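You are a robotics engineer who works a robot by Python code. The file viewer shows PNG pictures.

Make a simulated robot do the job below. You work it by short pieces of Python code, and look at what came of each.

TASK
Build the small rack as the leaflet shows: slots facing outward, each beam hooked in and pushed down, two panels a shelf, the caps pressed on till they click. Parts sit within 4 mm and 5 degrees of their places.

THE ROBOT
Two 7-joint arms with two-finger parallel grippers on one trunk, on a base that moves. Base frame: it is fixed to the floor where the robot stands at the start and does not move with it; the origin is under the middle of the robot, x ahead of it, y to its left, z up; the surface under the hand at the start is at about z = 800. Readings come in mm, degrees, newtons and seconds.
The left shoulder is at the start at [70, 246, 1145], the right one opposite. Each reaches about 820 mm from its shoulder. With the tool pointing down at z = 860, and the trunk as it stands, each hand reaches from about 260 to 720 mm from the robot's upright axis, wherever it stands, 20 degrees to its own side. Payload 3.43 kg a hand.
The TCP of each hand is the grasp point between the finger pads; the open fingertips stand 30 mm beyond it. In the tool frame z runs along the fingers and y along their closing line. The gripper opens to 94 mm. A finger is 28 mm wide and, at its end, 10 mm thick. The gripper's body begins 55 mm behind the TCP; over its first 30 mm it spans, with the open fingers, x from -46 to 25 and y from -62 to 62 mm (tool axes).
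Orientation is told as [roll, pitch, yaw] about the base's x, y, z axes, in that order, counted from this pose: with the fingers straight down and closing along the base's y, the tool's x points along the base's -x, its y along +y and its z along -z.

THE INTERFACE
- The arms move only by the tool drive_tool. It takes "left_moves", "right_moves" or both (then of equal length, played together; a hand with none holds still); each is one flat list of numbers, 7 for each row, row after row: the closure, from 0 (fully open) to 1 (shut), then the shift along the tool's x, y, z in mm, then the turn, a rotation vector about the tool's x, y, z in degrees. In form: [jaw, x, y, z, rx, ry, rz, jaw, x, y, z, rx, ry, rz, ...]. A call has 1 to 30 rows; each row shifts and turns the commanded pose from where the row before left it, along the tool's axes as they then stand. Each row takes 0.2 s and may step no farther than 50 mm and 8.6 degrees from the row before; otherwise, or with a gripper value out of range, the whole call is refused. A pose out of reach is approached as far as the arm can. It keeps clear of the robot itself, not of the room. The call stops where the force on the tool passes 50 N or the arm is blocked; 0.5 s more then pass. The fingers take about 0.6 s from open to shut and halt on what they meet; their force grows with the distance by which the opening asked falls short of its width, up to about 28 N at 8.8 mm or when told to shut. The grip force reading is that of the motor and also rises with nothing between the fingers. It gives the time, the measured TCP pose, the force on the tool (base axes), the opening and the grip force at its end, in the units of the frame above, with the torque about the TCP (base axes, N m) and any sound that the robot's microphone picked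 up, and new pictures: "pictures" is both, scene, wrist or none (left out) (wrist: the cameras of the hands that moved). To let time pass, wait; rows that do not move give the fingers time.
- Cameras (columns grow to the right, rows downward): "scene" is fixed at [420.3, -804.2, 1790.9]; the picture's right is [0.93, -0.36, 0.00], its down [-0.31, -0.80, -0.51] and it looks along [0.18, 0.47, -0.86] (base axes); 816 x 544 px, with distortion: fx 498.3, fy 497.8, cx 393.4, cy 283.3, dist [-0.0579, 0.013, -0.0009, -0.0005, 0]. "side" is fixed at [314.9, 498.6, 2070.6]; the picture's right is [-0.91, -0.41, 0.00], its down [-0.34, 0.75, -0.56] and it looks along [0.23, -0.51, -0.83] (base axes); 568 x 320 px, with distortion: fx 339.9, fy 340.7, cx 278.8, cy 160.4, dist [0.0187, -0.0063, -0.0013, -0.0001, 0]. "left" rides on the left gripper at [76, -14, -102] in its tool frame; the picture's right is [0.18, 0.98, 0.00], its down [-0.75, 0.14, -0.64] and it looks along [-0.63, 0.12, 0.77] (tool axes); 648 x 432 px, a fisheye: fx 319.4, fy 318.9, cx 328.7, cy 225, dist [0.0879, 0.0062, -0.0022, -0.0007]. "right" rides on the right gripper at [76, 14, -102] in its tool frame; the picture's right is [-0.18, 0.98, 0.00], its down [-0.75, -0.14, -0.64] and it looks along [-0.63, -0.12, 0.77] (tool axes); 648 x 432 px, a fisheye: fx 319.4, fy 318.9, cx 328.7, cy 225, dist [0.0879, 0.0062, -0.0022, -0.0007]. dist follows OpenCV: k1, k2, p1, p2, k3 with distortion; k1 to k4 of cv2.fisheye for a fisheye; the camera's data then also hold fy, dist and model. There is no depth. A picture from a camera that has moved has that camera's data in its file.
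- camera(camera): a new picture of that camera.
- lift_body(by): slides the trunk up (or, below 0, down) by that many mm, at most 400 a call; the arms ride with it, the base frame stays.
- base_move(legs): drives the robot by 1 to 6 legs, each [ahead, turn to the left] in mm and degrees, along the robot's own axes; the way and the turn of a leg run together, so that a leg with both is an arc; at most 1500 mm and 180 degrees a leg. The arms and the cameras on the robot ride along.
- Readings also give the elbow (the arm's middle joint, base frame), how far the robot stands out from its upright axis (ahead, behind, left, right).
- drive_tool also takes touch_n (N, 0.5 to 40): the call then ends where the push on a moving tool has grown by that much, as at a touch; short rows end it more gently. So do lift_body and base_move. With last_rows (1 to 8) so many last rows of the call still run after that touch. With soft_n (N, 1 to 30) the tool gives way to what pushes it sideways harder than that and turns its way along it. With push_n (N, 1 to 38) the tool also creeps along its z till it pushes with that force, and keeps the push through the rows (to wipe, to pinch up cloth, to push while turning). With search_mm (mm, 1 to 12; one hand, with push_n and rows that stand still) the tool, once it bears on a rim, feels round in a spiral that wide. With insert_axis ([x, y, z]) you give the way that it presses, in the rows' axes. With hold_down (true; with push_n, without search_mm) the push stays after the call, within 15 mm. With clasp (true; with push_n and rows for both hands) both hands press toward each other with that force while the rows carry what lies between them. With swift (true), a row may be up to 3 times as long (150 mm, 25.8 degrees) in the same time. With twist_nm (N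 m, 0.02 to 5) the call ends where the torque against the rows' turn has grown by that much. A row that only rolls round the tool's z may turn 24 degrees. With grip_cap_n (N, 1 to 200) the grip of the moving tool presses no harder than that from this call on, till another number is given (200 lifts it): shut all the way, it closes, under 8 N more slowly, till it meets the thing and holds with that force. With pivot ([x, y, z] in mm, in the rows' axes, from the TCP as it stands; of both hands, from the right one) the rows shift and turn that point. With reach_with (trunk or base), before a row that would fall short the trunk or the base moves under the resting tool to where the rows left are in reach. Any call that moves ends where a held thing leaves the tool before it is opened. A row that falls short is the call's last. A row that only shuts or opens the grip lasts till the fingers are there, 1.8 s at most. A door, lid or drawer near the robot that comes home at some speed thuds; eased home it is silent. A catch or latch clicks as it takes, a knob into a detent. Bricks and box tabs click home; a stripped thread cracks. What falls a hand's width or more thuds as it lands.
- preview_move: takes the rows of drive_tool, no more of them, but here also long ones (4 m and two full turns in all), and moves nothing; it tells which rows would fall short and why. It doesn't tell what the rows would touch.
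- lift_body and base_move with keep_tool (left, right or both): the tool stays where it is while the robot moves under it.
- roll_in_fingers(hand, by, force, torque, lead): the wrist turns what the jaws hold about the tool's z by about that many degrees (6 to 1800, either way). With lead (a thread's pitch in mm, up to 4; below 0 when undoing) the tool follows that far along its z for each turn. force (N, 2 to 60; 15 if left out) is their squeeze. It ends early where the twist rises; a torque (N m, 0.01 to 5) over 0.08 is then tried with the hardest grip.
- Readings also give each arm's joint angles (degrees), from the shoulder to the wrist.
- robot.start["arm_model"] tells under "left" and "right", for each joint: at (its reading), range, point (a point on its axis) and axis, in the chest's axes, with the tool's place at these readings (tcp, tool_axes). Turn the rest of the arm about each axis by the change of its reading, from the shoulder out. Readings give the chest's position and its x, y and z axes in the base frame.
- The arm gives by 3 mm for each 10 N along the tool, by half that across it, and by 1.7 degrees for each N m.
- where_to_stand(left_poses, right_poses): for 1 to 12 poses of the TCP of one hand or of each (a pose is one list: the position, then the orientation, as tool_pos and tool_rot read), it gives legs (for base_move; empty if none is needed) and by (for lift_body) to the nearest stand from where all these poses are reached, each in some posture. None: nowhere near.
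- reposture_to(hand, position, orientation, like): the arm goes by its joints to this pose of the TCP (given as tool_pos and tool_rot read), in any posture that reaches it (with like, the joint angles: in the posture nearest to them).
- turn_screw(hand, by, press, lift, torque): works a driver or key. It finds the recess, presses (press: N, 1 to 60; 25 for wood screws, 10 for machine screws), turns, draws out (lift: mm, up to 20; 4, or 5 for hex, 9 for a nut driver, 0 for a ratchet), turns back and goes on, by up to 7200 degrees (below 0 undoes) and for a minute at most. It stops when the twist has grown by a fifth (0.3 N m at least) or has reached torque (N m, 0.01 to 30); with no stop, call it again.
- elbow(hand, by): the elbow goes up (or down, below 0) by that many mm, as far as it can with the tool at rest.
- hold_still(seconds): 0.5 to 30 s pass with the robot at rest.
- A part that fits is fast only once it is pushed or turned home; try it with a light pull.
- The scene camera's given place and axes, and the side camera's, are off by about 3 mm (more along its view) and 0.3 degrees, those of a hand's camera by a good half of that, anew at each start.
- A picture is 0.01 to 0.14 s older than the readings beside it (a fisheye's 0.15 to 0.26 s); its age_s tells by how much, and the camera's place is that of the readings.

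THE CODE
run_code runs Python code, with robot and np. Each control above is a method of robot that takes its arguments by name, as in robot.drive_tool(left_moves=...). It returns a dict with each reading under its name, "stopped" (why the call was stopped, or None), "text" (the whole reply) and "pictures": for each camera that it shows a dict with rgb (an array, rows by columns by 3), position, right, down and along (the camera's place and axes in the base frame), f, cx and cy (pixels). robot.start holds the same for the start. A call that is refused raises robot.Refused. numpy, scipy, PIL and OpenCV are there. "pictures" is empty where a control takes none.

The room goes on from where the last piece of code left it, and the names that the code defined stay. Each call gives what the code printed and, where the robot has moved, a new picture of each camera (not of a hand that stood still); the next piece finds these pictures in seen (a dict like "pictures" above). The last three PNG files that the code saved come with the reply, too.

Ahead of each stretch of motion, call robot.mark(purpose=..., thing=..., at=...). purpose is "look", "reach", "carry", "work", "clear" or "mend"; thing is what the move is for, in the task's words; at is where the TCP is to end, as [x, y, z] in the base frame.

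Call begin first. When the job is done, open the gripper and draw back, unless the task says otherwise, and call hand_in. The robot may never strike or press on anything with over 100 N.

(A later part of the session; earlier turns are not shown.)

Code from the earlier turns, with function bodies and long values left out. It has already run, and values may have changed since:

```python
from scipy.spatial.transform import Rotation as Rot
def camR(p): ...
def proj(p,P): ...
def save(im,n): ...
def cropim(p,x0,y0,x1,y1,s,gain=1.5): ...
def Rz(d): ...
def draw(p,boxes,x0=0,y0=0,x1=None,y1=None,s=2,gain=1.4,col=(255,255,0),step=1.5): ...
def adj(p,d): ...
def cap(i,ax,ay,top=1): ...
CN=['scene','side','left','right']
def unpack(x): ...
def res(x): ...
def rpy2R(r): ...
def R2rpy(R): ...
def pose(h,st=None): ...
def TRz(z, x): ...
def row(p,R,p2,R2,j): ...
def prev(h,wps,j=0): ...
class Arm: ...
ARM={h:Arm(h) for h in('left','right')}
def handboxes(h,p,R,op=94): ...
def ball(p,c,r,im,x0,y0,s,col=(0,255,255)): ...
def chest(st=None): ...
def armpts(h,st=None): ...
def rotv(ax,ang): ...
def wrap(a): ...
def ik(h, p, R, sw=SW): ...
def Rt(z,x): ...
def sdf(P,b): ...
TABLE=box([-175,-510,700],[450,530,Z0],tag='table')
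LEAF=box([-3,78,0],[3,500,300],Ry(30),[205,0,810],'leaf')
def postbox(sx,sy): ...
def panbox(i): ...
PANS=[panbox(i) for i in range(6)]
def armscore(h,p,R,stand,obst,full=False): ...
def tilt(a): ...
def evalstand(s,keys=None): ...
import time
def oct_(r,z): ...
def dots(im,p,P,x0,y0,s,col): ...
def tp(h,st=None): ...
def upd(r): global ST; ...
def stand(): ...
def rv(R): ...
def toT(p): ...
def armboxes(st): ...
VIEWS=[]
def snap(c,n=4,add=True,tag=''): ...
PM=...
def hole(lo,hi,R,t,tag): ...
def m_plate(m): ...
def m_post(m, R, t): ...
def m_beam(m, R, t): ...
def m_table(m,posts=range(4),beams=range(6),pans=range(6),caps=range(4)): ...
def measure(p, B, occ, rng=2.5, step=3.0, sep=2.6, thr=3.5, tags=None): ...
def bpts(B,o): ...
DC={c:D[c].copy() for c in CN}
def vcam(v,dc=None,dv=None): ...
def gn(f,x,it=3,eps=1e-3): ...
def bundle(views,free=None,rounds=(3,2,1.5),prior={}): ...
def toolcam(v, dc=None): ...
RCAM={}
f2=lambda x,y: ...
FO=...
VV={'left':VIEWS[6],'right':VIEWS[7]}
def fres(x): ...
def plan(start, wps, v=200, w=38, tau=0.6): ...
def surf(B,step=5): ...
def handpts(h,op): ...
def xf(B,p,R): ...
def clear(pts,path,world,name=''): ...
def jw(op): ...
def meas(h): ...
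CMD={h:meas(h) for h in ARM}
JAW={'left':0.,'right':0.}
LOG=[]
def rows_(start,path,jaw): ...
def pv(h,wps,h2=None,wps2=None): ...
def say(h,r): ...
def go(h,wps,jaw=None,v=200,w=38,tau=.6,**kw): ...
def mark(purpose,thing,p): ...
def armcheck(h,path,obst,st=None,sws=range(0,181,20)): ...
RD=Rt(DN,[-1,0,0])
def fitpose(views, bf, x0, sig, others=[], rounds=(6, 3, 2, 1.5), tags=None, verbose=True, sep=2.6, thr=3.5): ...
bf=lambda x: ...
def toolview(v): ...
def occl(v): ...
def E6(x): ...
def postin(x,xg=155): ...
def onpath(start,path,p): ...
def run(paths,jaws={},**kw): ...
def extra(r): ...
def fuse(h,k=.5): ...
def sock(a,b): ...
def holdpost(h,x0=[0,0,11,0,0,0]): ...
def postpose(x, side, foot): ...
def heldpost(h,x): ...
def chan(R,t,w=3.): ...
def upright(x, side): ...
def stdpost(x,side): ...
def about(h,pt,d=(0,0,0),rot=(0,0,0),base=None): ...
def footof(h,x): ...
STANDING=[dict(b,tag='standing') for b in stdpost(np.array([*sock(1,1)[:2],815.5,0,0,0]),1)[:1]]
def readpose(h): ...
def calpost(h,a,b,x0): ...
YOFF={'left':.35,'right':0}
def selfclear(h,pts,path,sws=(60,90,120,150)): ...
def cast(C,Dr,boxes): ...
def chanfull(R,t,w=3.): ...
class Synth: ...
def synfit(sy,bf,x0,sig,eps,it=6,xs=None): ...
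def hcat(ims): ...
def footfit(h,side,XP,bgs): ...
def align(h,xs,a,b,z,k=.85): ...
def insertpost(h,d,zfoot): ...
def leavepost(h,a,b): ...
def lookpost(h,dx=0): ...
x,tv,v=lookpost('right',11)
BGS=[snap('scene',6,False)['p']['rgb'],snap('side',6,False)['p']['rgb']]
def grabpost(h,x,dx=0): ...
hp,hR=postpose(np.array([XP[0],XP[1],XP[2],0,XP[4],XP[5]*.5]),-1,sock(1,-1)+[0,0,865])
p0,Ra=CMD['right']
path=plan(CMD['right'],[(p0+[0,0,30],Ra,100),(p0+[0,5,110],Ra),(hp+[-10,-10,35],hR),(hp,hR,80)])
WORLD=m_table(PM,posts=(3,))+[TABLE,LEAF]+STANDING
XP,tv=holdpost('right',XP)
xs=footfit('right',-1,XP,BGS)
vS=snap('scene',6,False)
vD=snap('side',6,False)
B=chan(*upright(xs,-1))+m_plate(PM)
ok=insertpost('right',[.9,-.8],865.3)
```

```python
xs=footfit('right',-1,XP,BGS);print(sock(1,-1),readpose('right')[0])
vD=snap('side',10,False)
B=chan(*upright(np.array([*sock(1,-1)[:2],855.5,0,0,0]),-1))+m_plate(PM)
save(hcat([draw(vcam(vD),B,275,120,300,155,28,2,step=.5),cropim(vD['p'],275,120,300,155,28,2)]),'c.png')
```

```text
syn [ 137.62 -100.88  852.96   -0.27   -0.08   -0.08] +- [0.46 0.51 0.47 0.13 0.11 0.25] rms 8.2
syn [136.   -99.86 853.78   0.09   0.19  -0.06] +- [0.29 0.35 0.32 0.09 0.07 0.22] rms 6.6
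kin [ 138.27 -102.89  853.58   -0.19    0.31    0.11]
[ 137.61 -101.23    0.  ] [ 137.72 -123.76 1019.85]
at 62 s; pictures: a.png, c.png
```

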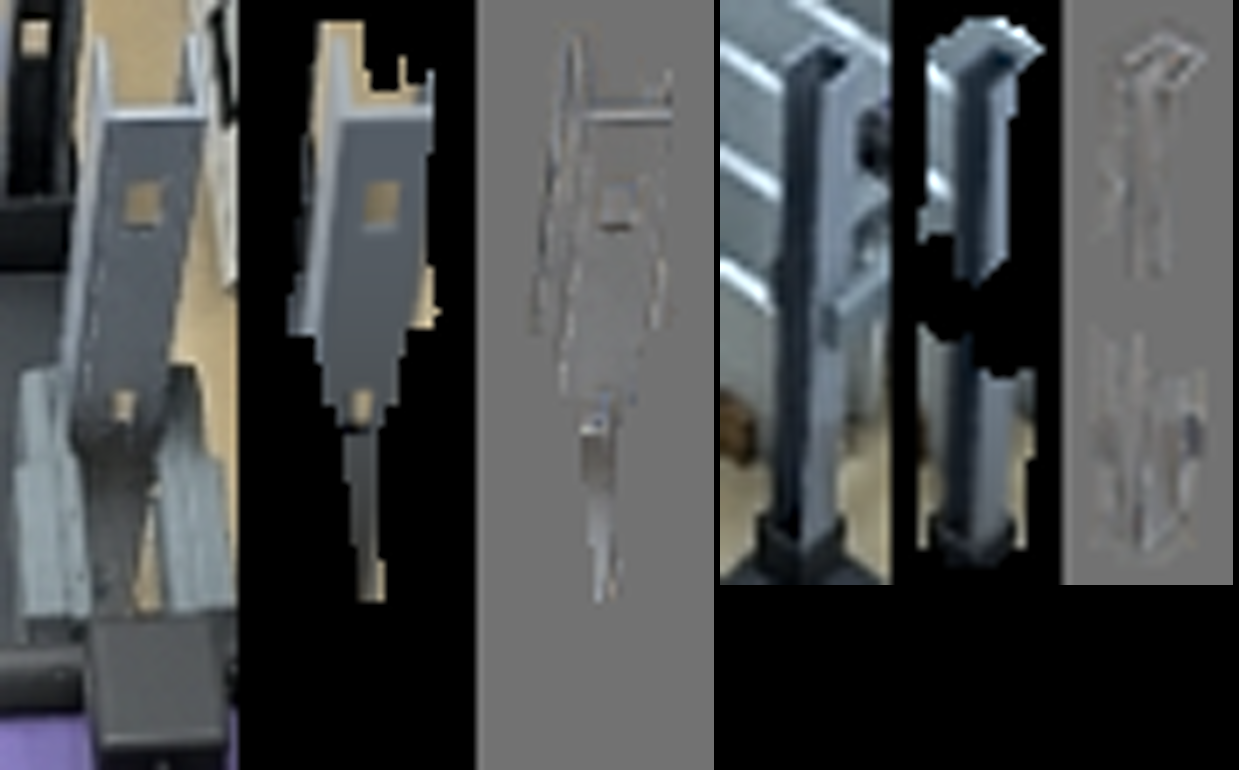

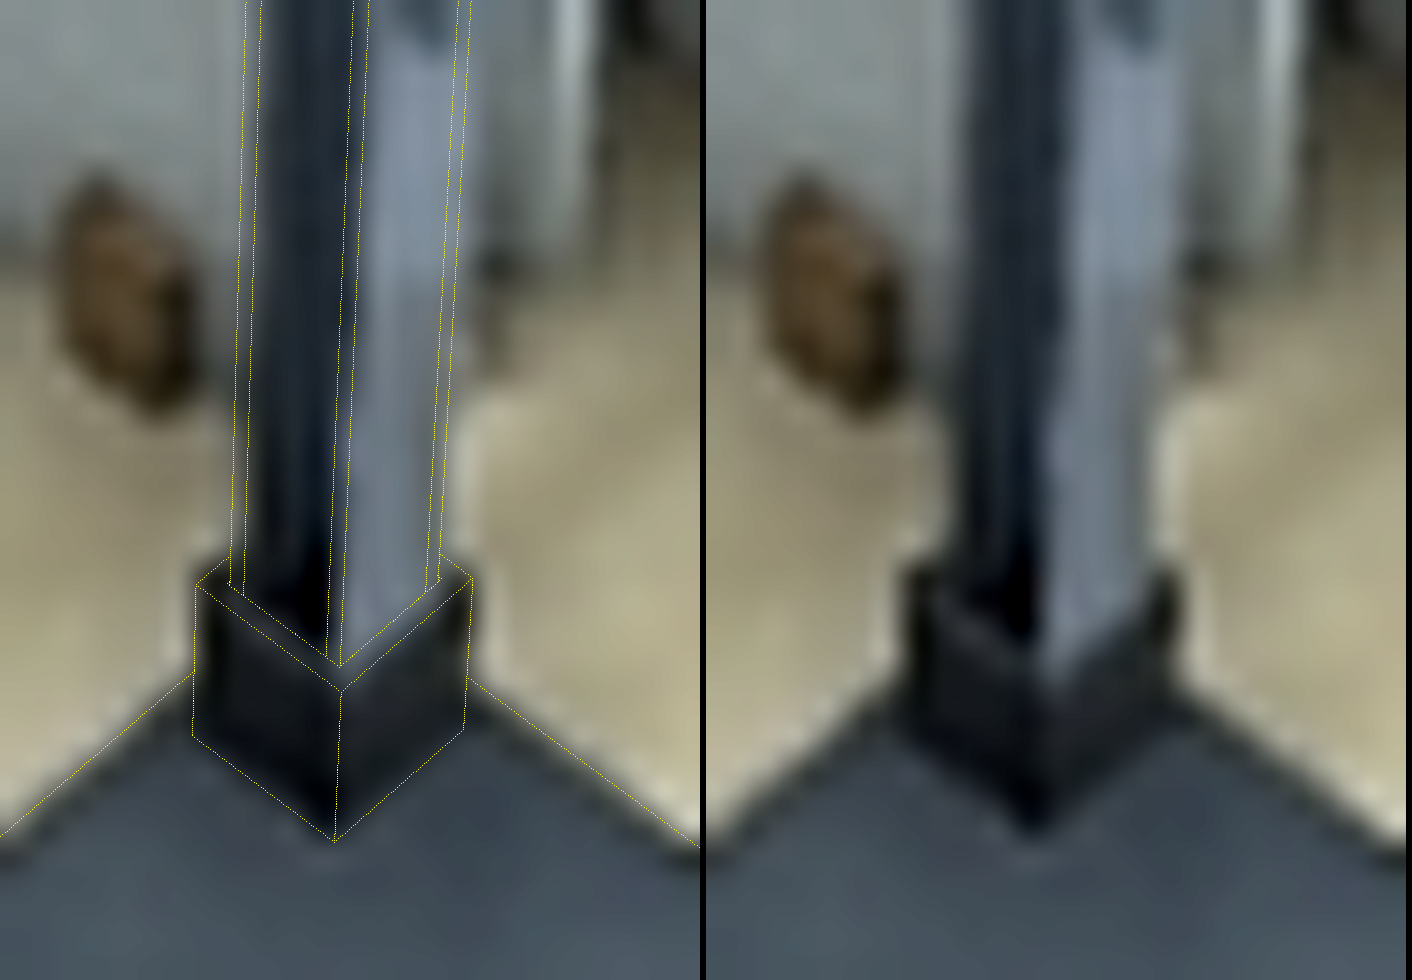

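```python
p,R=CMD['right'];z_h=p[2];d=np.array([1.6,-.5,0])
r=go('right',[(p+d*.5+[0,0,2],R,10),(p+d+[0,0,1],R,10),(p+d+[0,0,-44],R,25)],tau=.1,touch_n=5)
s=z_h-CMD['right'][0][2];print(s)
if s>36: leavepost('right',1,-1)
```

```text
R t=63.5 p=[ 139.5 -126.  1019.8] err=[ 0.  -2.  -0.2] rot=[ 0.14  0.08 -0.07] F=[0.1 1.4 0.7] M=[ 0.02  0.03 -0.01] op=23.2 g=27.5 q=[ 62  19 122  54 -11 -80 -66] el=[-179. -422. 1028.]
   >> stopped in row 5 (right hand): the force on the tool changed by as much as was asked; the commanded pose now lies on the row's line, as far along as the tool got
-0.04843136942952242
at 63 s; pictures: scene, right, side
```

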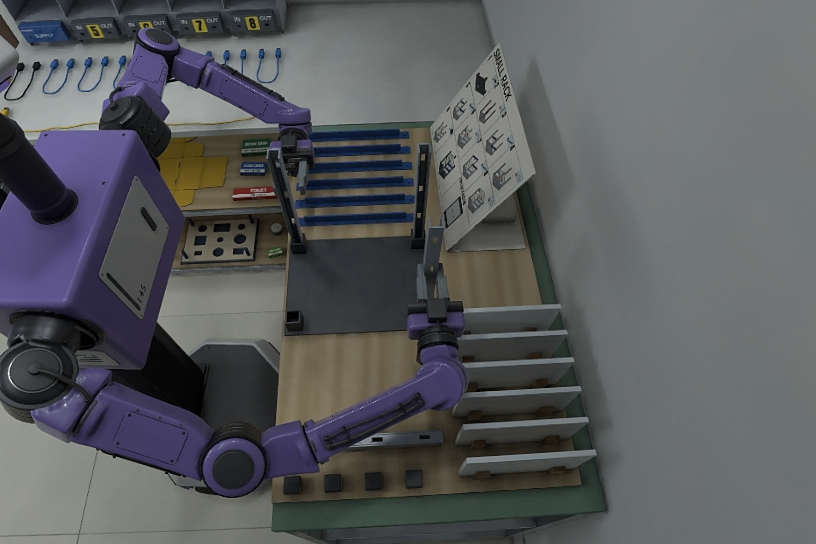

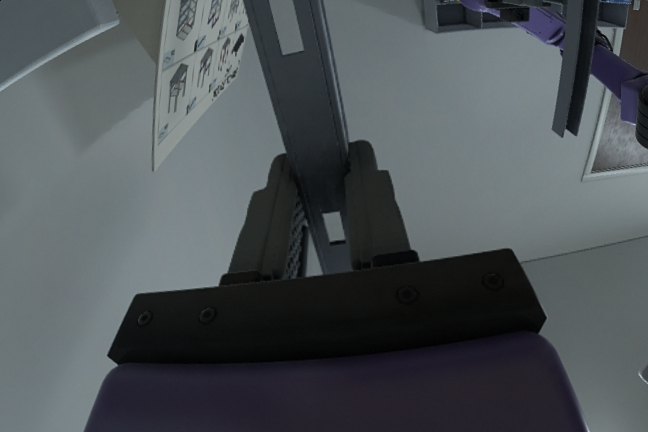

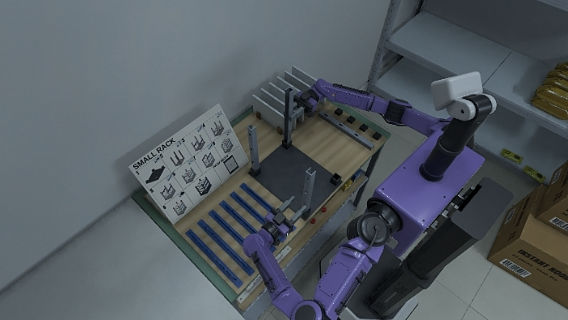

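```python
import re
def run(paths,jaws={},**kw):
    n=max(len(p) for p in paths.values());P={};J={}
    for h,p in paths.items():
        P[h]=list(p)+[p[-1]]*(n-len(p));j=jaws.get(h,JAW[h]);j=list(j) if hasattr(j,'__len__') else [j];J[h]=j+[j[-1]]*(n-len(j))
    for a in range(0,n,30):
        c0=dict(CMD)
        r=upd(robot.drive_tool(**{h+'_moves':rows_(CMD[h],P[h][a:a+30],J[h][a:a+30]) for h in P},**kw))
        for h in P:
            CMD[h]=P[h][min(n,a+30)-1];JAW[h]=J[h][min(n,a+30)-1]
            if r['stopped'] and "row's line" in r['stopped']:
                k=int(re.search(r'row (\d+)',r['stopped']).group(1));pts=[c0[h]]+P[h][a:a+k];pts=pts[max(0,k-3):]
                CMD[h]=onpath(pts[0],pts[1:],tp(h)[0]);JAW[h]=J[h][a+k-1]
            elif r['stopped'] or 'push_n' in kw or 'soft_n' in kw: CMD[h]=meas(h)
        if r['stopped']: break
    for h in P: say(h,r);LOG.append((h,CMD[h],tp(h),r['stopped']))
    extra(r);return r
CMD['right']=readpose('right');z_h=CMD['right'][0][2]
mark('work','upright',CMD['right'][0]-[0,0,40])
r=run({'right':[CMD['right']]*2},push_n=10,search_mm=4,insert_axis=[1,0,0])
print(r['text'].split('\n')[-4:],z_h-tp('right')[0][2])
```

```text
R t=73.3 p=[ 141.1 -124.8  978.6] err=[0. 0. 0.] rot=[0. 0. 0.] F=[-1.   0.4  1.7] M=[0.02 0.16 0.  ] op=23.2 g=27.9 q=[ 61  16 121  47  -9 -83 -71] el=[-179. -406. 1020.]
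   >> left_mean force: [0.03, 0.07, 0.03]
   >> right_mean force: [-0.02, 0.09, 3.95]
   >> the right tool went since the first touch: [2.9, -0.7, -40.1]
   >> stopped in row 2 (right hand): it sank and bears again, or is held from two sides; the commanded pose is now the measured one
['stands out: [693.0, 272.0, 596.0, 382.0]', 'chest position: [78.3, -162.4, 1144.8]', 'chest axes: [[0.9249, -0.3801, 0.0], [0.3801, 0.9249, -0.0001], [0.0, 0.0001, 1.0]]', 'stopped in row 2 (right hand): it sank and bears again, or is held from two sides; the commanded pose is now the measured one'] 41.13441978566732
at 73 s; pictures: scene, right, side
```

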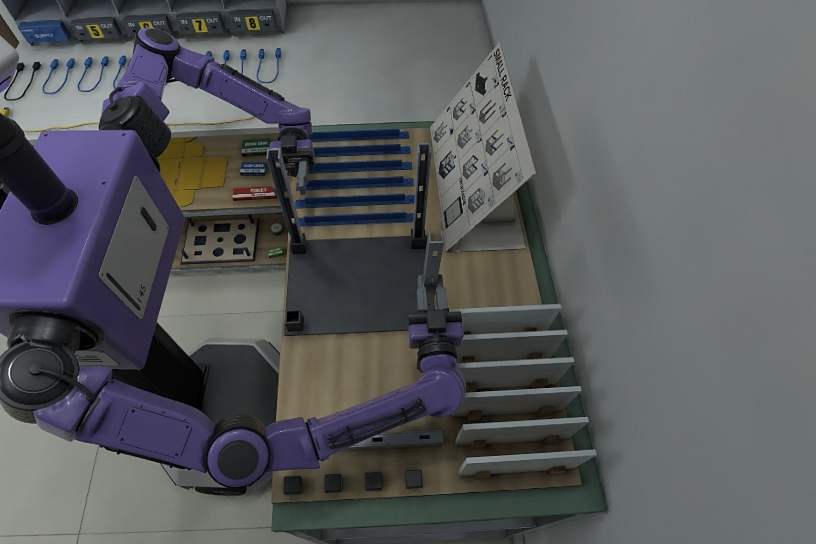

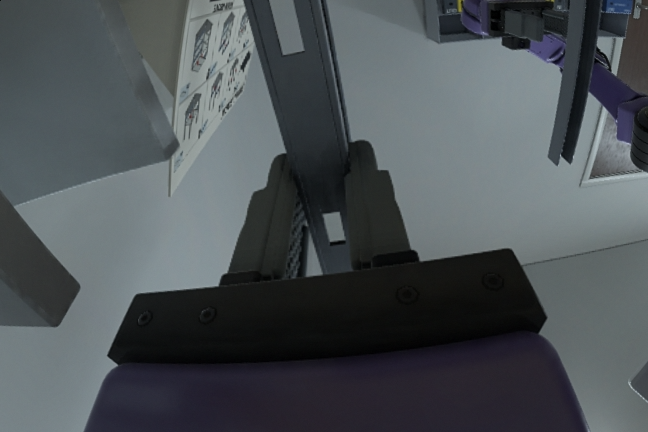

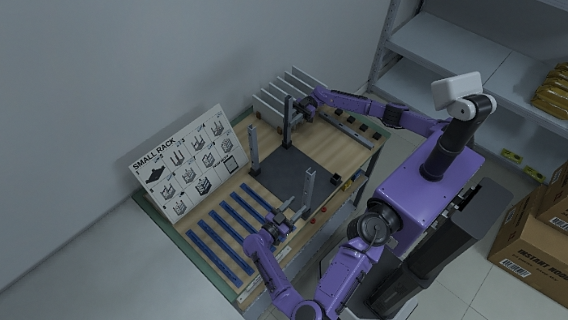

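```python
def release(h,a,b):
    p,R=CMD[h];mark('clear','upright',p+[0,50*b,0]);run({h:[CMD[h]]},{h:jw(44)});fuse(h)
    calpost(h,a,b,XP);STANDING.append(dict(stdpost(np.array([*sock(a,b)[:2],815.5,0,0,0]),b)[0],tag='standing'))
release('right',1,-1)
p,R=CMD['right']
g=np.array([PM['ux']+155+1,PM['uy']-174+1,872]);RG=Rz(PM['uyaw'])@RD
Rm=R@Rot.from_rotvec(.2*rv(R.T@RG),degrees=True).as_matrix()
path=plan(CMD['right'],[(p+[0,-48,10],R,120),(np.array([95,-225,995.]),Rm),(g+[0,0,50],RG),(g,RG,120)],v=220,w=40)
WORLD=m_table(PM,posts=(3,))+[TABLE,LEAF]+STANDING
clear(handpts('right',44),path,WORLD,'hand');pv('right',path);armcheck('right',path[::3],[TABLE]+PANS)
```

```text
R t=73.8 p=[ 141.4 -124.2  977.5] err=[ 0.2  0.6 -1.1] rot=[-0.11 -0.01 -0.1 ] F=[-0.2  0.  -0.6] M=[ 0.   -0.01  0.04] op=44.3 g=0.1 q=[ 61  16 121  47  -8 -83 -71] el=[-179. -406. 1020.]
   >> left_mean force: [-0.27, -0.07, 0.3]
   >> right_mean force: [-0.06, -0.04, 0.78]
fit [10.18  1.53 11.04  0.17  1.34 -0.19] +- [0.11 0.05 0.27 0.3  0.33 0.06] n [166] med 0.09
true-read [-1.94  0.69  2.35] [ 0.83 -0.11  0.06]
clear hand 23 {'panel': (7.8, 0, [36.0, -30.0, -184.0]), 'standing': (6.2, 0, [-14.0, 22.0, 20.0]), 'post': (11.8, 22, [14.0, -22.0, 30.0])}
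preview right every row is in reach
[ 141. -128.  979.] best 10 sw 48.0 [ 57  14 132  47 111  86  64] ok sw (np.float64(36.0), np.float64(174.0))
[ 133. -177.  988.] best 35 sw 150.0 [102  15  26  58  88 -91 -98] ok sw (np.float64(42.0), np.float64(174.0))
[  96. -225.  992.] best 58 sw 96.0 [ 84  50  82  85   1 -51 -66] ok sw (np.float64(48.0), np.float64(174.0))
[  70. -259.  977.] best 44 sw 90.0 [ 80  60  92  99 -40 -46 -20] ok sw (np.float64(60.0), np.float64(174.0))
[  47. -291.  959.] best 37 sw 84.0 [ 73  62 104 107 -65 -63  23] ok sw (np.float64(60.0), np.float64(174.0))
[  23. -323.  942.] best 35 sw 84.0 [ 75  61 103 108 -68 -85  52] ok sw (np.float64(60.0), np.float64(174.0))
[   1. -353.  920.] best 38 sw 84.0 [  76   57  101  106  -64 -106   75] ok sw (np.float64(54.0), np.float64(174.0))
[  -3. -359.  876.] best 40 sw 84.0 [  71   56  101  103  -68 -106   77] ok sw (np.float64(54.0), np.float64(174.0))
at 74 s; pictures: scene, right, side
```

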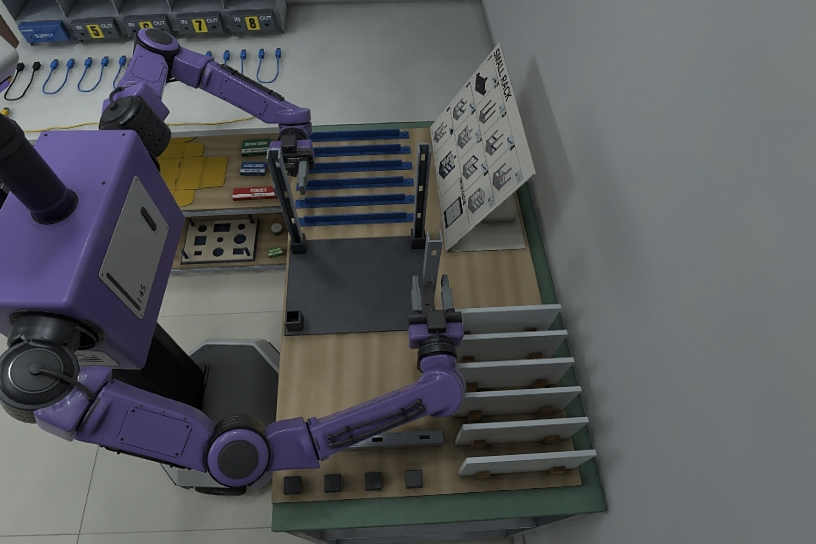

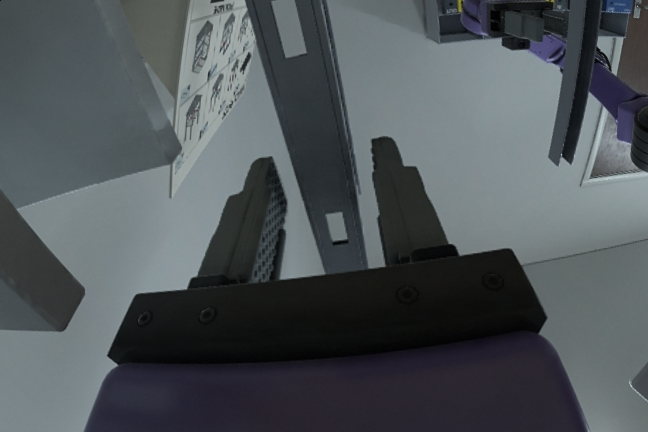

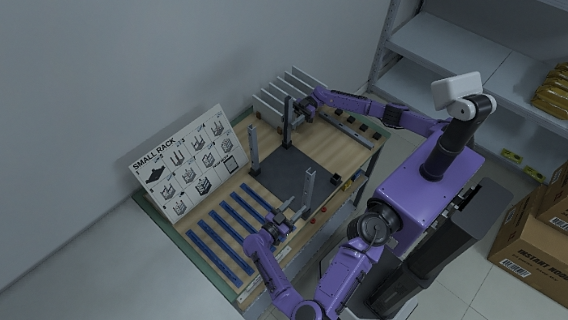

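```python
HV=[snap(c,5,False,tag='3posts') for c in CN]
for v in HV: v['state']=dict(stand=[(1,1),(-1,1),(1,-1)],posts=(3,))
BGS=[HV[0]['p']['rgb'],HV[1]['p']['rgb']]
mark('reach','upright',[g[0],g[1],844])
r=run({'right':path});fuse('right')
x,tv,v=lookpost('right',0);v['state']=HV[0]['state'];HV.append(v)
print('tcp by picture',np.array([PM['ux']+155,PM['uy']-174,834])-CMD['right'][1]@x[:3],'read',readpose('right')[0])
save(draw(vcam(tv),postin(x),200,0,480,290,3,2.2),'a.png')
```

```text
R t=79.1 p=[  -2.5 -358.   872.9] err=[0.9 1.  0.9] rot=[-0.2  -0.3  -0.22] F=[0. 0. 0.] M=[ 0.01  0.   -0.03] op=44.3 g=0.1 q=[ 96  54  70 103 -65 -88  71] el=[-253. -562. 1154.]
fit [ 1.74 -0.07 40.11 -0.01  0.27 -0.23] +- [0.07 0.05 0.23 0.2  0.24 0.06] n [181] med 0.12
tcp by picture [  -2.77 -359.92  874.11] read [  -2.4  -357.86  873.63]
at 79 s; pictures: scene, right, side, a.png
```

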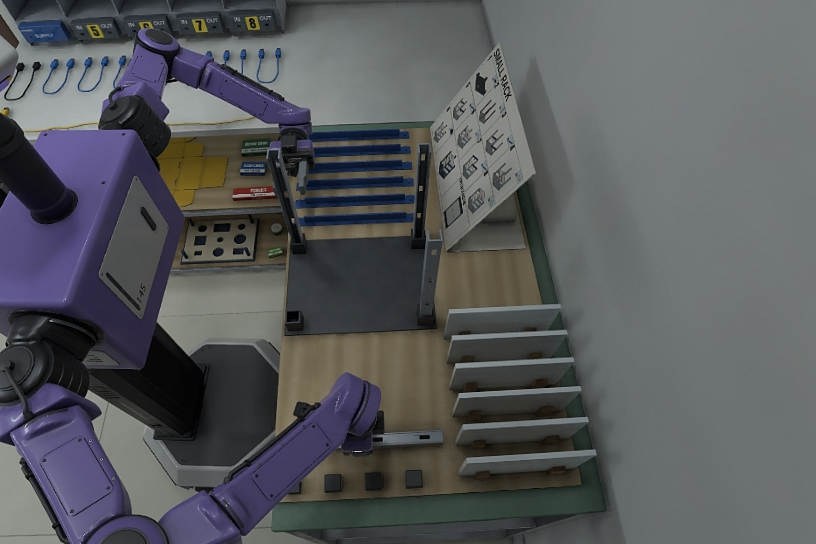

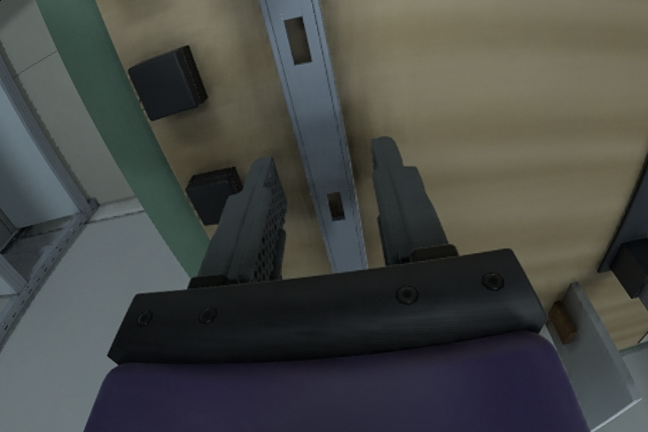

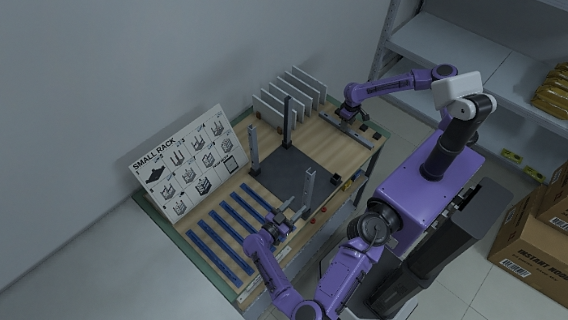

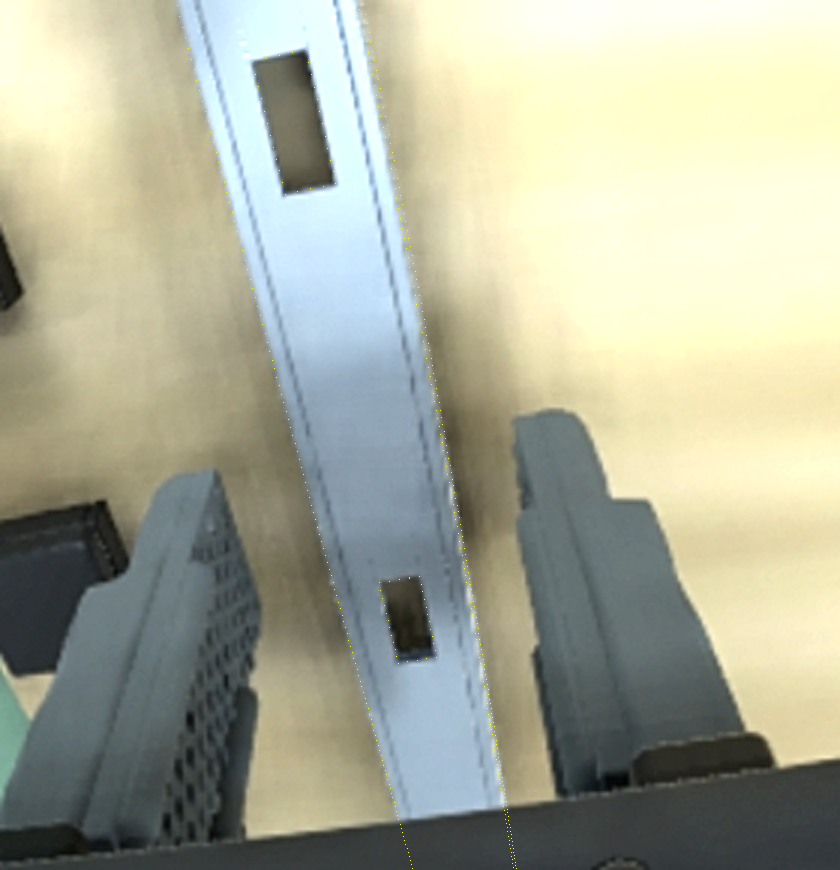

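```python
grabpost('right',x,0)
XP,tv=holdpost('right',[1.5,0.5,10.5,0,0,0])
hp,hR=postpose(np.array([XP[0],.5,XP[2],0,.4,0]),-1,sock(-1,-1)+[0,0,863]);hp=hp+[3,-.7,-2.4]
p0,Ra=CMD['right']
path=plan(CMD['right'],[(p0+[0,0,30],Ra,100),(p0+[0,5,100],Ra),(hp+[5,-10,35],hR),(hp,hR,80)])
WORLD=m_table(PM,posts=())+[TABLE,LEAF]+STANDING
clear(surf(postin(XP)[:1]),path[3:],WORLD,'post');clear(handpts('right',24),path[3:],WORLD,'hand');pv('right',path);selfclear('right',surf(postin(XP)[:1],12),path)
mark('carry','upright',hp-[0,0,47])
r=run({'right':path});fuse('right')
XP,tv=holdpost('right',XP)
xs=footfit('right',-1,XP,BGS);print(sock(-1,-1))
vS=snap('scene',6,False);vD=snap('side',6,False)
B=chan(*upright(xs,-1))+m_plate(PM)
save(hcat([draw(vcam(vS),B,235,215,315,340,9,2),cropim(vS['p'],235,215,315,340,9,2)]),'b.png');save(hcat([draw(vcam(vD),B,322,115,367,195,14,2),cropim(vD['p'],322,115,367,195,14,2)]),'c.png')
```

```text
R t=80.3 p=[  -2.  -359.   843.5] err=[0.8 0.2 0.7] rot=[-0.1  -0.15  0.09] F=[0.1 1.1 0.3] M=[ 0.01 -0.01 -0.05] op=44.3 g=0.2 q=[ 92  53  70 102 -69 -85  70] el=[-252. -561. 1143.]
R t=80.9 p=[  -2.2 -359.2  843.2] err=[0.7 0.1 0.4] rot=[-0.   -0.15  0.09] F=[ 1.  -0.8 -0.6] M=[0.04 0.01 0.  ] op=23.7 g=27.8 q=[ 92  53  70 102 -69 -84  69] el=[-252. -561. 1143.]
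   >> left_mean force: [0.17, -0.01, 0.04]
   >> right_mean force: [-0.26, -0.33, 0.17]
fit [ 1.16  0.79  8.9  -0.06 -0.04 -0.38] +- [0.06 0.06 0.21 0.3  0.27 0.07] n [119] med 0.13
clear post 22 {'panel': (24.3, 0, [-154.0, -10.0, 32.0]), 'socket': (4.5, 21, [156.0, 12.0, 9.0])}
clear hand 22 {}
preview right every row is in reach
self {'chest': 196, 60: 114, 90: 138, 120: 138, 150: 138}
R t=86.3 p=[-141.8 -123.1 1015.3] err=[-2.9 -1.5 -1.4] rot=[-0.11  0.06 -0.15] F=[ 0.  -0.6 -2.3] M=[ 0.01  0.   -0.01] op=23.7 g=27.9 q=[ 50  65 106 130  -8 -34 -92] el=[-328. -589. 1056.]
fit [ 1.31  0.42  9.37 -0.04  0.47  0.13] +- [0.07 0.06 0.19 0.3  0.24 0.07] n [122] med 0.05
syn [-142.41 -101.77  861.04   -0.09    0.     -0.07] +- [0.29 0.51 0.49 0.12 0.07 0.25] rms 13.9
syn [-143.12 -103.08  862.64   -0.31   -0.06   -0.07] +- [0.28 0.41 0.33 0.08 0.06 0.22] rms 8.0
kin [-141.14 -101.79  859.73   -0.12    0.16   -0.03]
[-142.39 -100.49    0.  ]
at 86 s; pictures: scene, right, side, b.png, c.png
```

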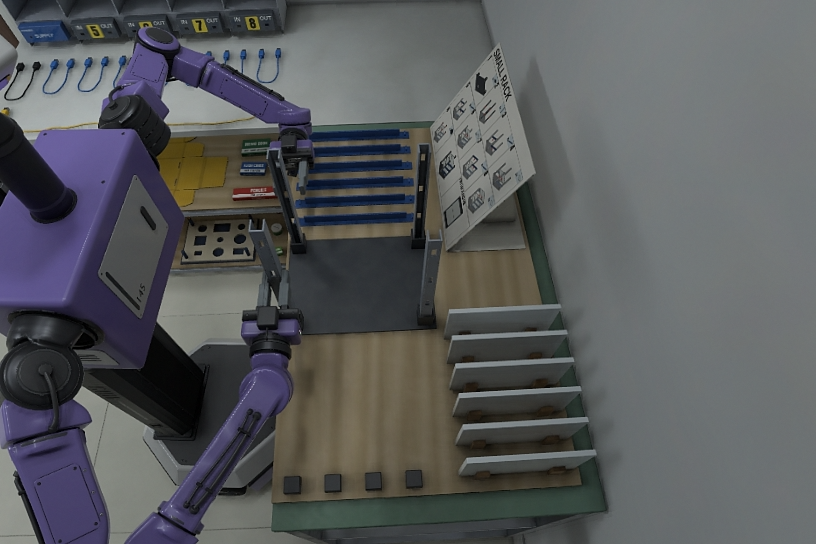

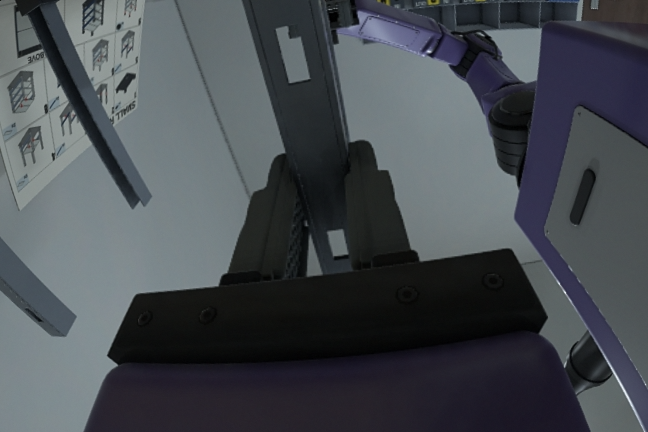

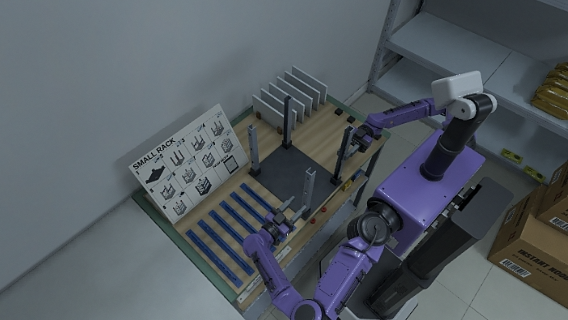

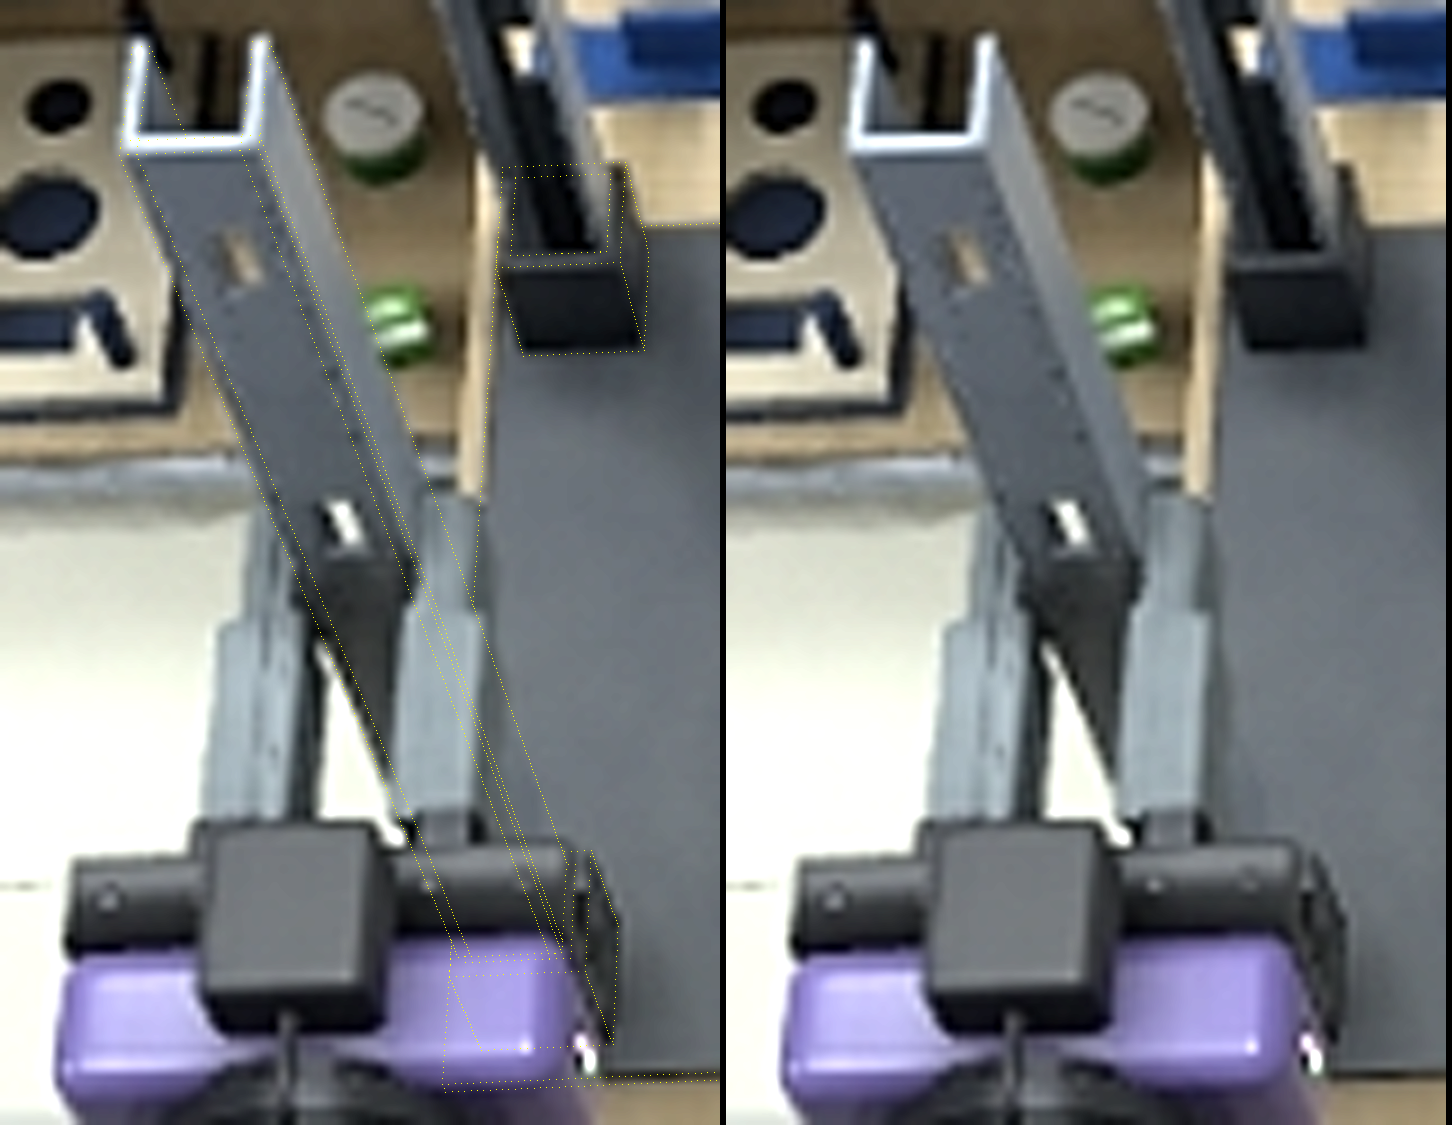

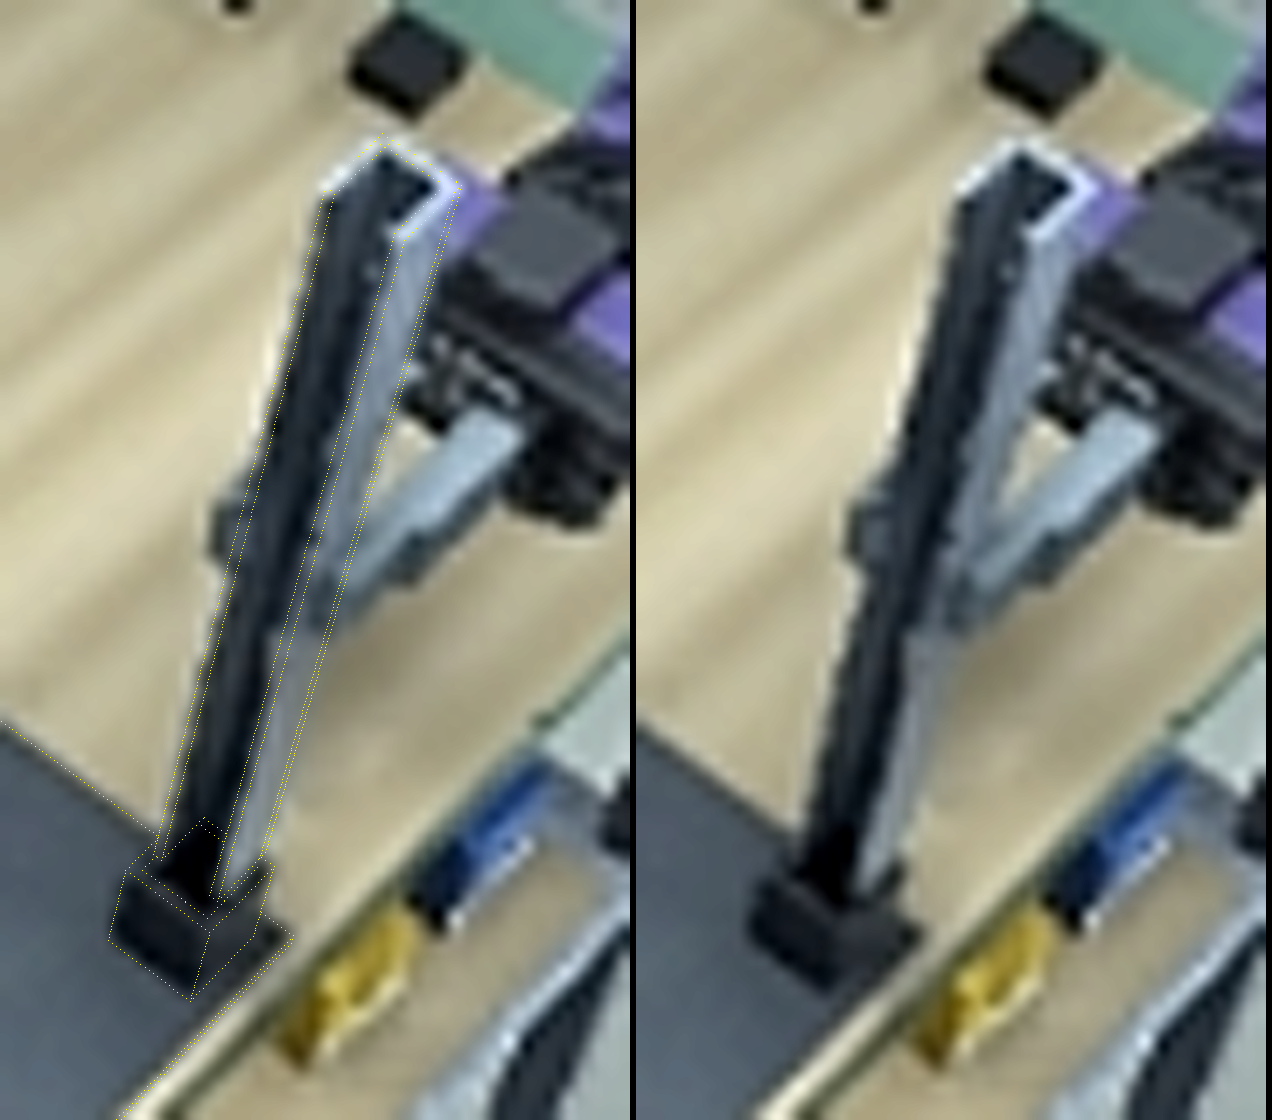

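```python
ok=insertpost('right',[1.4,2.0],862.6)
if not ok:
    mark('work','upright',CMD['right'][0]-[0,0,40])
    r=run({'right':[CMD['right']]*2},push_n=10,search_mm=4,insert_axis=[1,0,0])
else:
    p,R=CMD['right'];mark('work','upright',p-[0,0,3]);r=run({'right':[(p-[0,0,2],R),(p-[0,0,4],R),(p-[0,0,4],R),(p-[0,0,.5],R)]})
```

```text
R t=89.4 p=[-139.9 -122.1  969.5] err=[-0.9 -1.8  0. ] rot=[0.03 0.11 0.13] F=[ 0.5 -0.   1.6] M=[-0.07  0.07  0.02] op=23.7 g=27.8 q=[ 44  62 105 125  -7 -37 -98] el=[-328. -582. 1036.]
   >> stopped in row 12 (right hand): the force on the tool changed by as much as was asked; the commanded pose now lies on the row's line, as far along as the tool got
sunk 46.49951331297234 of 47.10000000000002
R t=90.6 p=[-139.5 -121.9  969.6] err=[-0.5 -1.5  0.6] rot=[0.02 0.31 0.03] F=[-1.8 -2.   1.6] M=[-0.09  0.2   0.02] op=23.7 g=27.8 q=[ 45  61 105 125  -7 -37 -98] el=[-326. -581. 1038.]
at 91 s; pictures: scene, right, side
```

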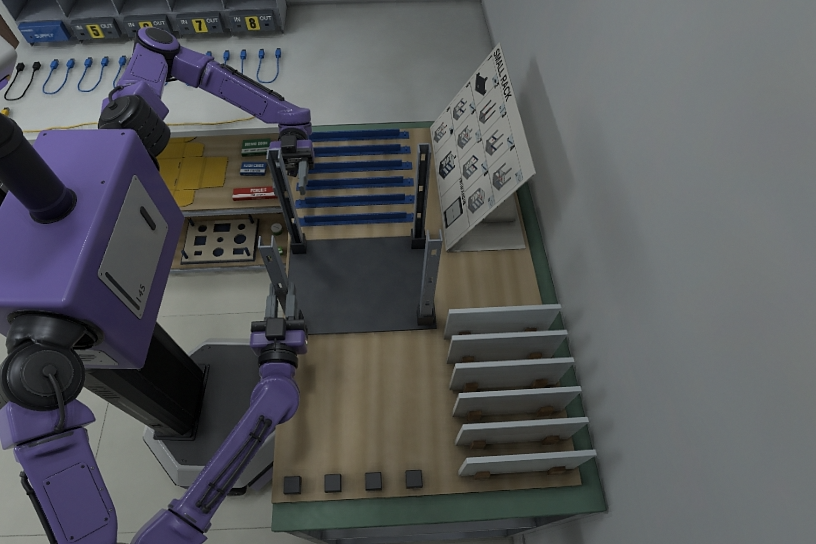

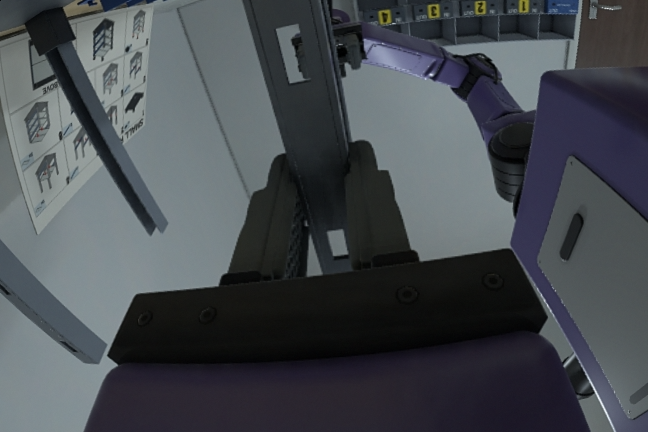

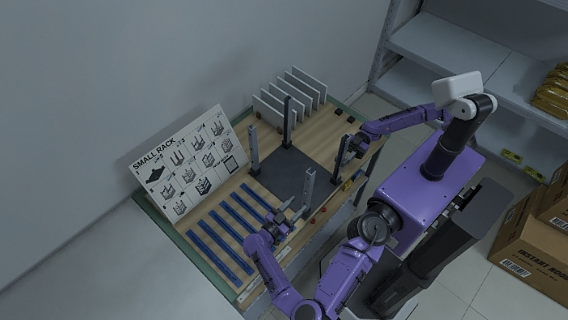

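```python
release('right',-1,-1)
for c in('scene','side','right'):
    v=snap(c,5,False,tag='4posts');v['state']=dict(stand=[(1,1),(-1,1),(1,-1),(-1,-1)],posts=());HV.append(v)
PK={(1,1):'FL',(-1,1):'NL',(1,-1):'FR',(-1,-1):'NR'}
for k in PK.values(): PM.update({k+'x':0.,k+'y':0.})
PM.update(bt=3.,bw=26.,ft=3.,fy=0.5,fh=24.,ud=23.5)
def standing(m,a,b):
    k=PK[a,b];R=Rz(m['yaw']);Rp=R@np.stack([[0,0,1.],np.cross([0,b,0],[0,0,1.]),[0,b,0]],1)
    t=R@[a*m['sx']+m[k+'x'],b*m['sy']+m[k+'y'],0]+[m['cx'],m['cy'],m['z0']+m['pt']]+Rp@[0,0,m['ud']/2]
    return m_post(m,Rp,t)
MF={}
def mkmodel(st):
    key=str(st)
    if key not in MF:
        def f(m):
            B=m_table(m,posts=st['posts'],beams=st.get('beams',range(6)))
            B=[dict(b,skip=True) if b['tag'] in('ledge',) or (b['tag']=='mouth' and st['stand']) else b for b in B]
            for a,b in st['stand']: B+=standing(m,a,b)
            return B
        MF[key]=f
    return MF[key]
for v in HV: v['model']=mkmodel(v['state'])
for v in VIEWS[:8]: v['model']=mkmodel(dict(stand=[],posts=(0,1,2,3)))
VIEWS[8]['model']=mkmodel(dict(stand=[],posts=(1,2,3)))
# use the mean of tool and camera readings as each hand view's pose
for v in VIEWS+HV:
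    if v['c'] in ARM and 'fused' not in v:
        h=v['c'];s=-1 if h=='left' else 1;p,R=tp(h,v['st']);c=v['p'];R3=Rot.from_matrix([R,camR(c).T@RCAM[h].T]).mean().as_matrix()
        c['position']=(c['position']+p+R3@[76,14*s,-102])/2;c['right'],c['down'],c['along']=(R3@RCAM[h]).T;v['fused']=True;v['dv']=np.zeros(6)
PM.update(tipx=14.,tipy=48.3,tipz=30.)
def bundle(views,free=None,rounds=(3,2,1.5),prior={}):
    free=free or list(PM);hv=[v for v in views if v['c'] in ARM];n=len(free);P00=dict(PM);TV={h:toolview(VV[h])['p'] for h in ARM}
    for rng in rounds:
        obs=[measure(vcam(v),v['model'](PM),occl(v),rng,step=4) for v in views]
        def f(x):
            m=dict(PM);m.update(zip(free,x[:n]));dc={c:x[n+6*i:n+6*i+6] for i,c in enumerate(CN)};r=[];pr=[];k=n+24;cache={}
            for v,o in zip(views,obs):
                dv=np.zeros(6)
                if v['c'] in ARM: dv=x[k:k+6];k+=6;pr.append(dv/np.array([.55,.55,.55,.08,.08,.08]))
                if o is None: continue
                mf=v['model']
                if mf not in cache: cache[mf]=mf(m)
                r.append(((proj(vcam(v,dc[v['c']],dv),bpts(cache[mf],o))-o['uv'])*o['nr']).sum(1)*o['w']/.5)
            for c in CN:
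                kk=1 if c in('scene','side') else .55;pr.append(dc[c]/np.array([2.5*kk,2.5*kk,5*kk,.25*kk,.25*kk,.25*kk]))
            for kx,sx in(('tipF',1),('tipB',-1)):
                for h,s,uv in FO[kx]: pr.append((proj(adj(TV[h],dc[h]),np.array([sx*m['tipx'],s*m['tipy'],m['tipz']]))-uv)/.6)
            pr.append(np.array([(m[k]-prior.get(k,(P00[k],3))[0])/prior.get(k,(0,3))[1] for k in free]))
            r=np.concatenate(r);return np.concatenate([r]+pr),len(r)
        x=np.concatenate([[PM[k] for k in free]]+[DC[c] for c in CN]+[v.get('dv',np.zeros(6)) for v in hv])
        x,sg=gn(f,x,1)
        PM.update(zip(free,map(float,x[:n])))
        for i,c in enumerate(CN): DC[c]=x[n+6*i:n+6*i+6]
        for i,v in enumerate(hv): v['dv']=x[n+24+6*i:n+30+6*i]
        r,nr_=f(x);print('n',nr_,'med',np.median(np.abs(r[:nr_]))*.5)
    print(' '.join('%s=%.1f(%.1f)'%(k,PM[k],sg[i]) if 'yaw' not in k else '%s=%.2f'%(k,PM[k]) for i,k in enumerate(free)));print(DC)
    for v in hv: print(v['c'],v['tag'],v['dv'])
PRI={**{k+a:(0,.5) for k in PK.values() for a in 'xy'},'tipz':(30,1),'tipx':(14,.3),'pt':(5,.5),'sx':(140,.2),'sy':(100,.2),'ul':(310,.2),'sp':(90,.1),'bt':(3,.3)}
FREE=[k for k in PM if k not in('hx','hy','hw','ft','fy','fh','fl')]
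t=time.time();bundle(VIEWS+HV,FREE,(4,2.5,1.5),PRI);print(time.time()-t)
v=HV[-1];save(draw(vcam(v),v['model'](PM),s=2,gain=2),'a.png');v=HV[2];save(draw(vcam(v),v['model'](PM),s=2,gain=2),'b.png')
```

```text
R t=92.0 p=[-138.4 -121.4  969.1] err=[ 0.6 -1.1  0.1] rot=[-0.03  0.36  0.23] F=[-0.1 -0.3 -0.1] M=[-0.   -0.02  0.01] op=44.4 g=0.0 q=[ 45  62 104 125  -7 -37 -98] el=[-327. -578. 1038.]
   >> left_mean force: [-0.03, 0.04, 0.1]
   >> right_mean force: [0.19, -0.23, -0.3]
fit [ 1.42  1.9   7.95 -0.05  0.5  -0.33] +- [0.07 0.05 0.17 0.29 0.24 0.06] n [158] med 0.03
true-read [-2.11  1.71  2.15] [ 0.24 -0.03 -0.1 ]
n 8755 med 0.09146199521403134
n 9117 med 0.07573570774293427
n 9042 med 0.0691386281643902
z0=809.2(0.3) cx=-0.9(0.3) cy=-0.1(0.3) yaw=-0.19 pl=329.9(0.3) pw=249.5(0.3) pt=5.0(0.2) sx=140.2(0.1) sy=100.2(0.1) so=31.6(0.1) si=24.4(0.4) sh=45.3(0.4) ux=-158.2(0.3) uy=-185.5(0.2) up=58.1(0.0) ul=309.8(0.2) uw=23.8(0.1) ud=23.4(0.1) s1=94.8(0.1) sp=90.1(0.1) sl=19.5(0.1) sw=7.6(0.1) uyaw=-0.11 bx=-8.6(0.4) by=182.0(0.3) bp=58.0(0.1) bl=304.0(0.3) bw=25.9(0.2) bt=2.6(0.2) byaw=-0.21 qx=177.1(0.3) qy=-145.5(0.3) qp=56.0(0.0) ql=220.7(0.2) qh=124.5(0.2) qt=9.7(0.1) qyaw=-0.14 cpx=-134.1(0.4) cpy=-432.5(0.3) cpp=74.9(0.1) cw=29.9(0.1) ch=15.7(0.2) FLx=-0.1(0.2) FLy=-0.2(0.2) NLx=0.1(0.2) NLy=-0.4(0.3) FRx=0.1(0.2) FRy=0.1(0.2) NRx=-0.5(0.2) NRy=0.4(0.3) tipx=14.0(0.1) tipy=48.6(0.2) tipz=30.7(0.6)
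{'scene': array([ 0.75, -2.03, -1.81, -0.02,  0.17,  0.26]), 'side': array([ 1.1 ,  1.32, -0.36,  0.13,  0.31, -0.14]), 'left': array([ 0.45, -0.07,  3.39,  0.07, -0.01,  0.13]), 'right': array([ 1.11, -0.37, -2.76,  0.11, -0.02,  0.09])}
left start [ 0.63 -0.23 -0.72  0.05  0.09  0.05]
right start [ 0.13 -0.06 -0.3   0.05 -0.05  0.04]
left standA [ 0.61  0.15 -0.19  0.07 -0.   -0.05]
right standA [ 1.29  0.03  1.07 -0.04 -0.08 -0.05]
left pre0 [-0.4  -0.74  0.38 -0.    0.11  0.02]
left 3posts [-0.07 -0.    0.56 -0.05 -0.15  0.04]
right 3posts [-0.91  0.4  -0.   -0.04  0.02  0.07]
right  [-1.02  0.04 -0.6   0.02 -0.08 -0.04]
right 4posts [ 0.06 -0.1  -0.25  0.01  0.13  0.03]
39.462552547454834
at 93 s; pictures: scene, right, side, a.png, b.png
```

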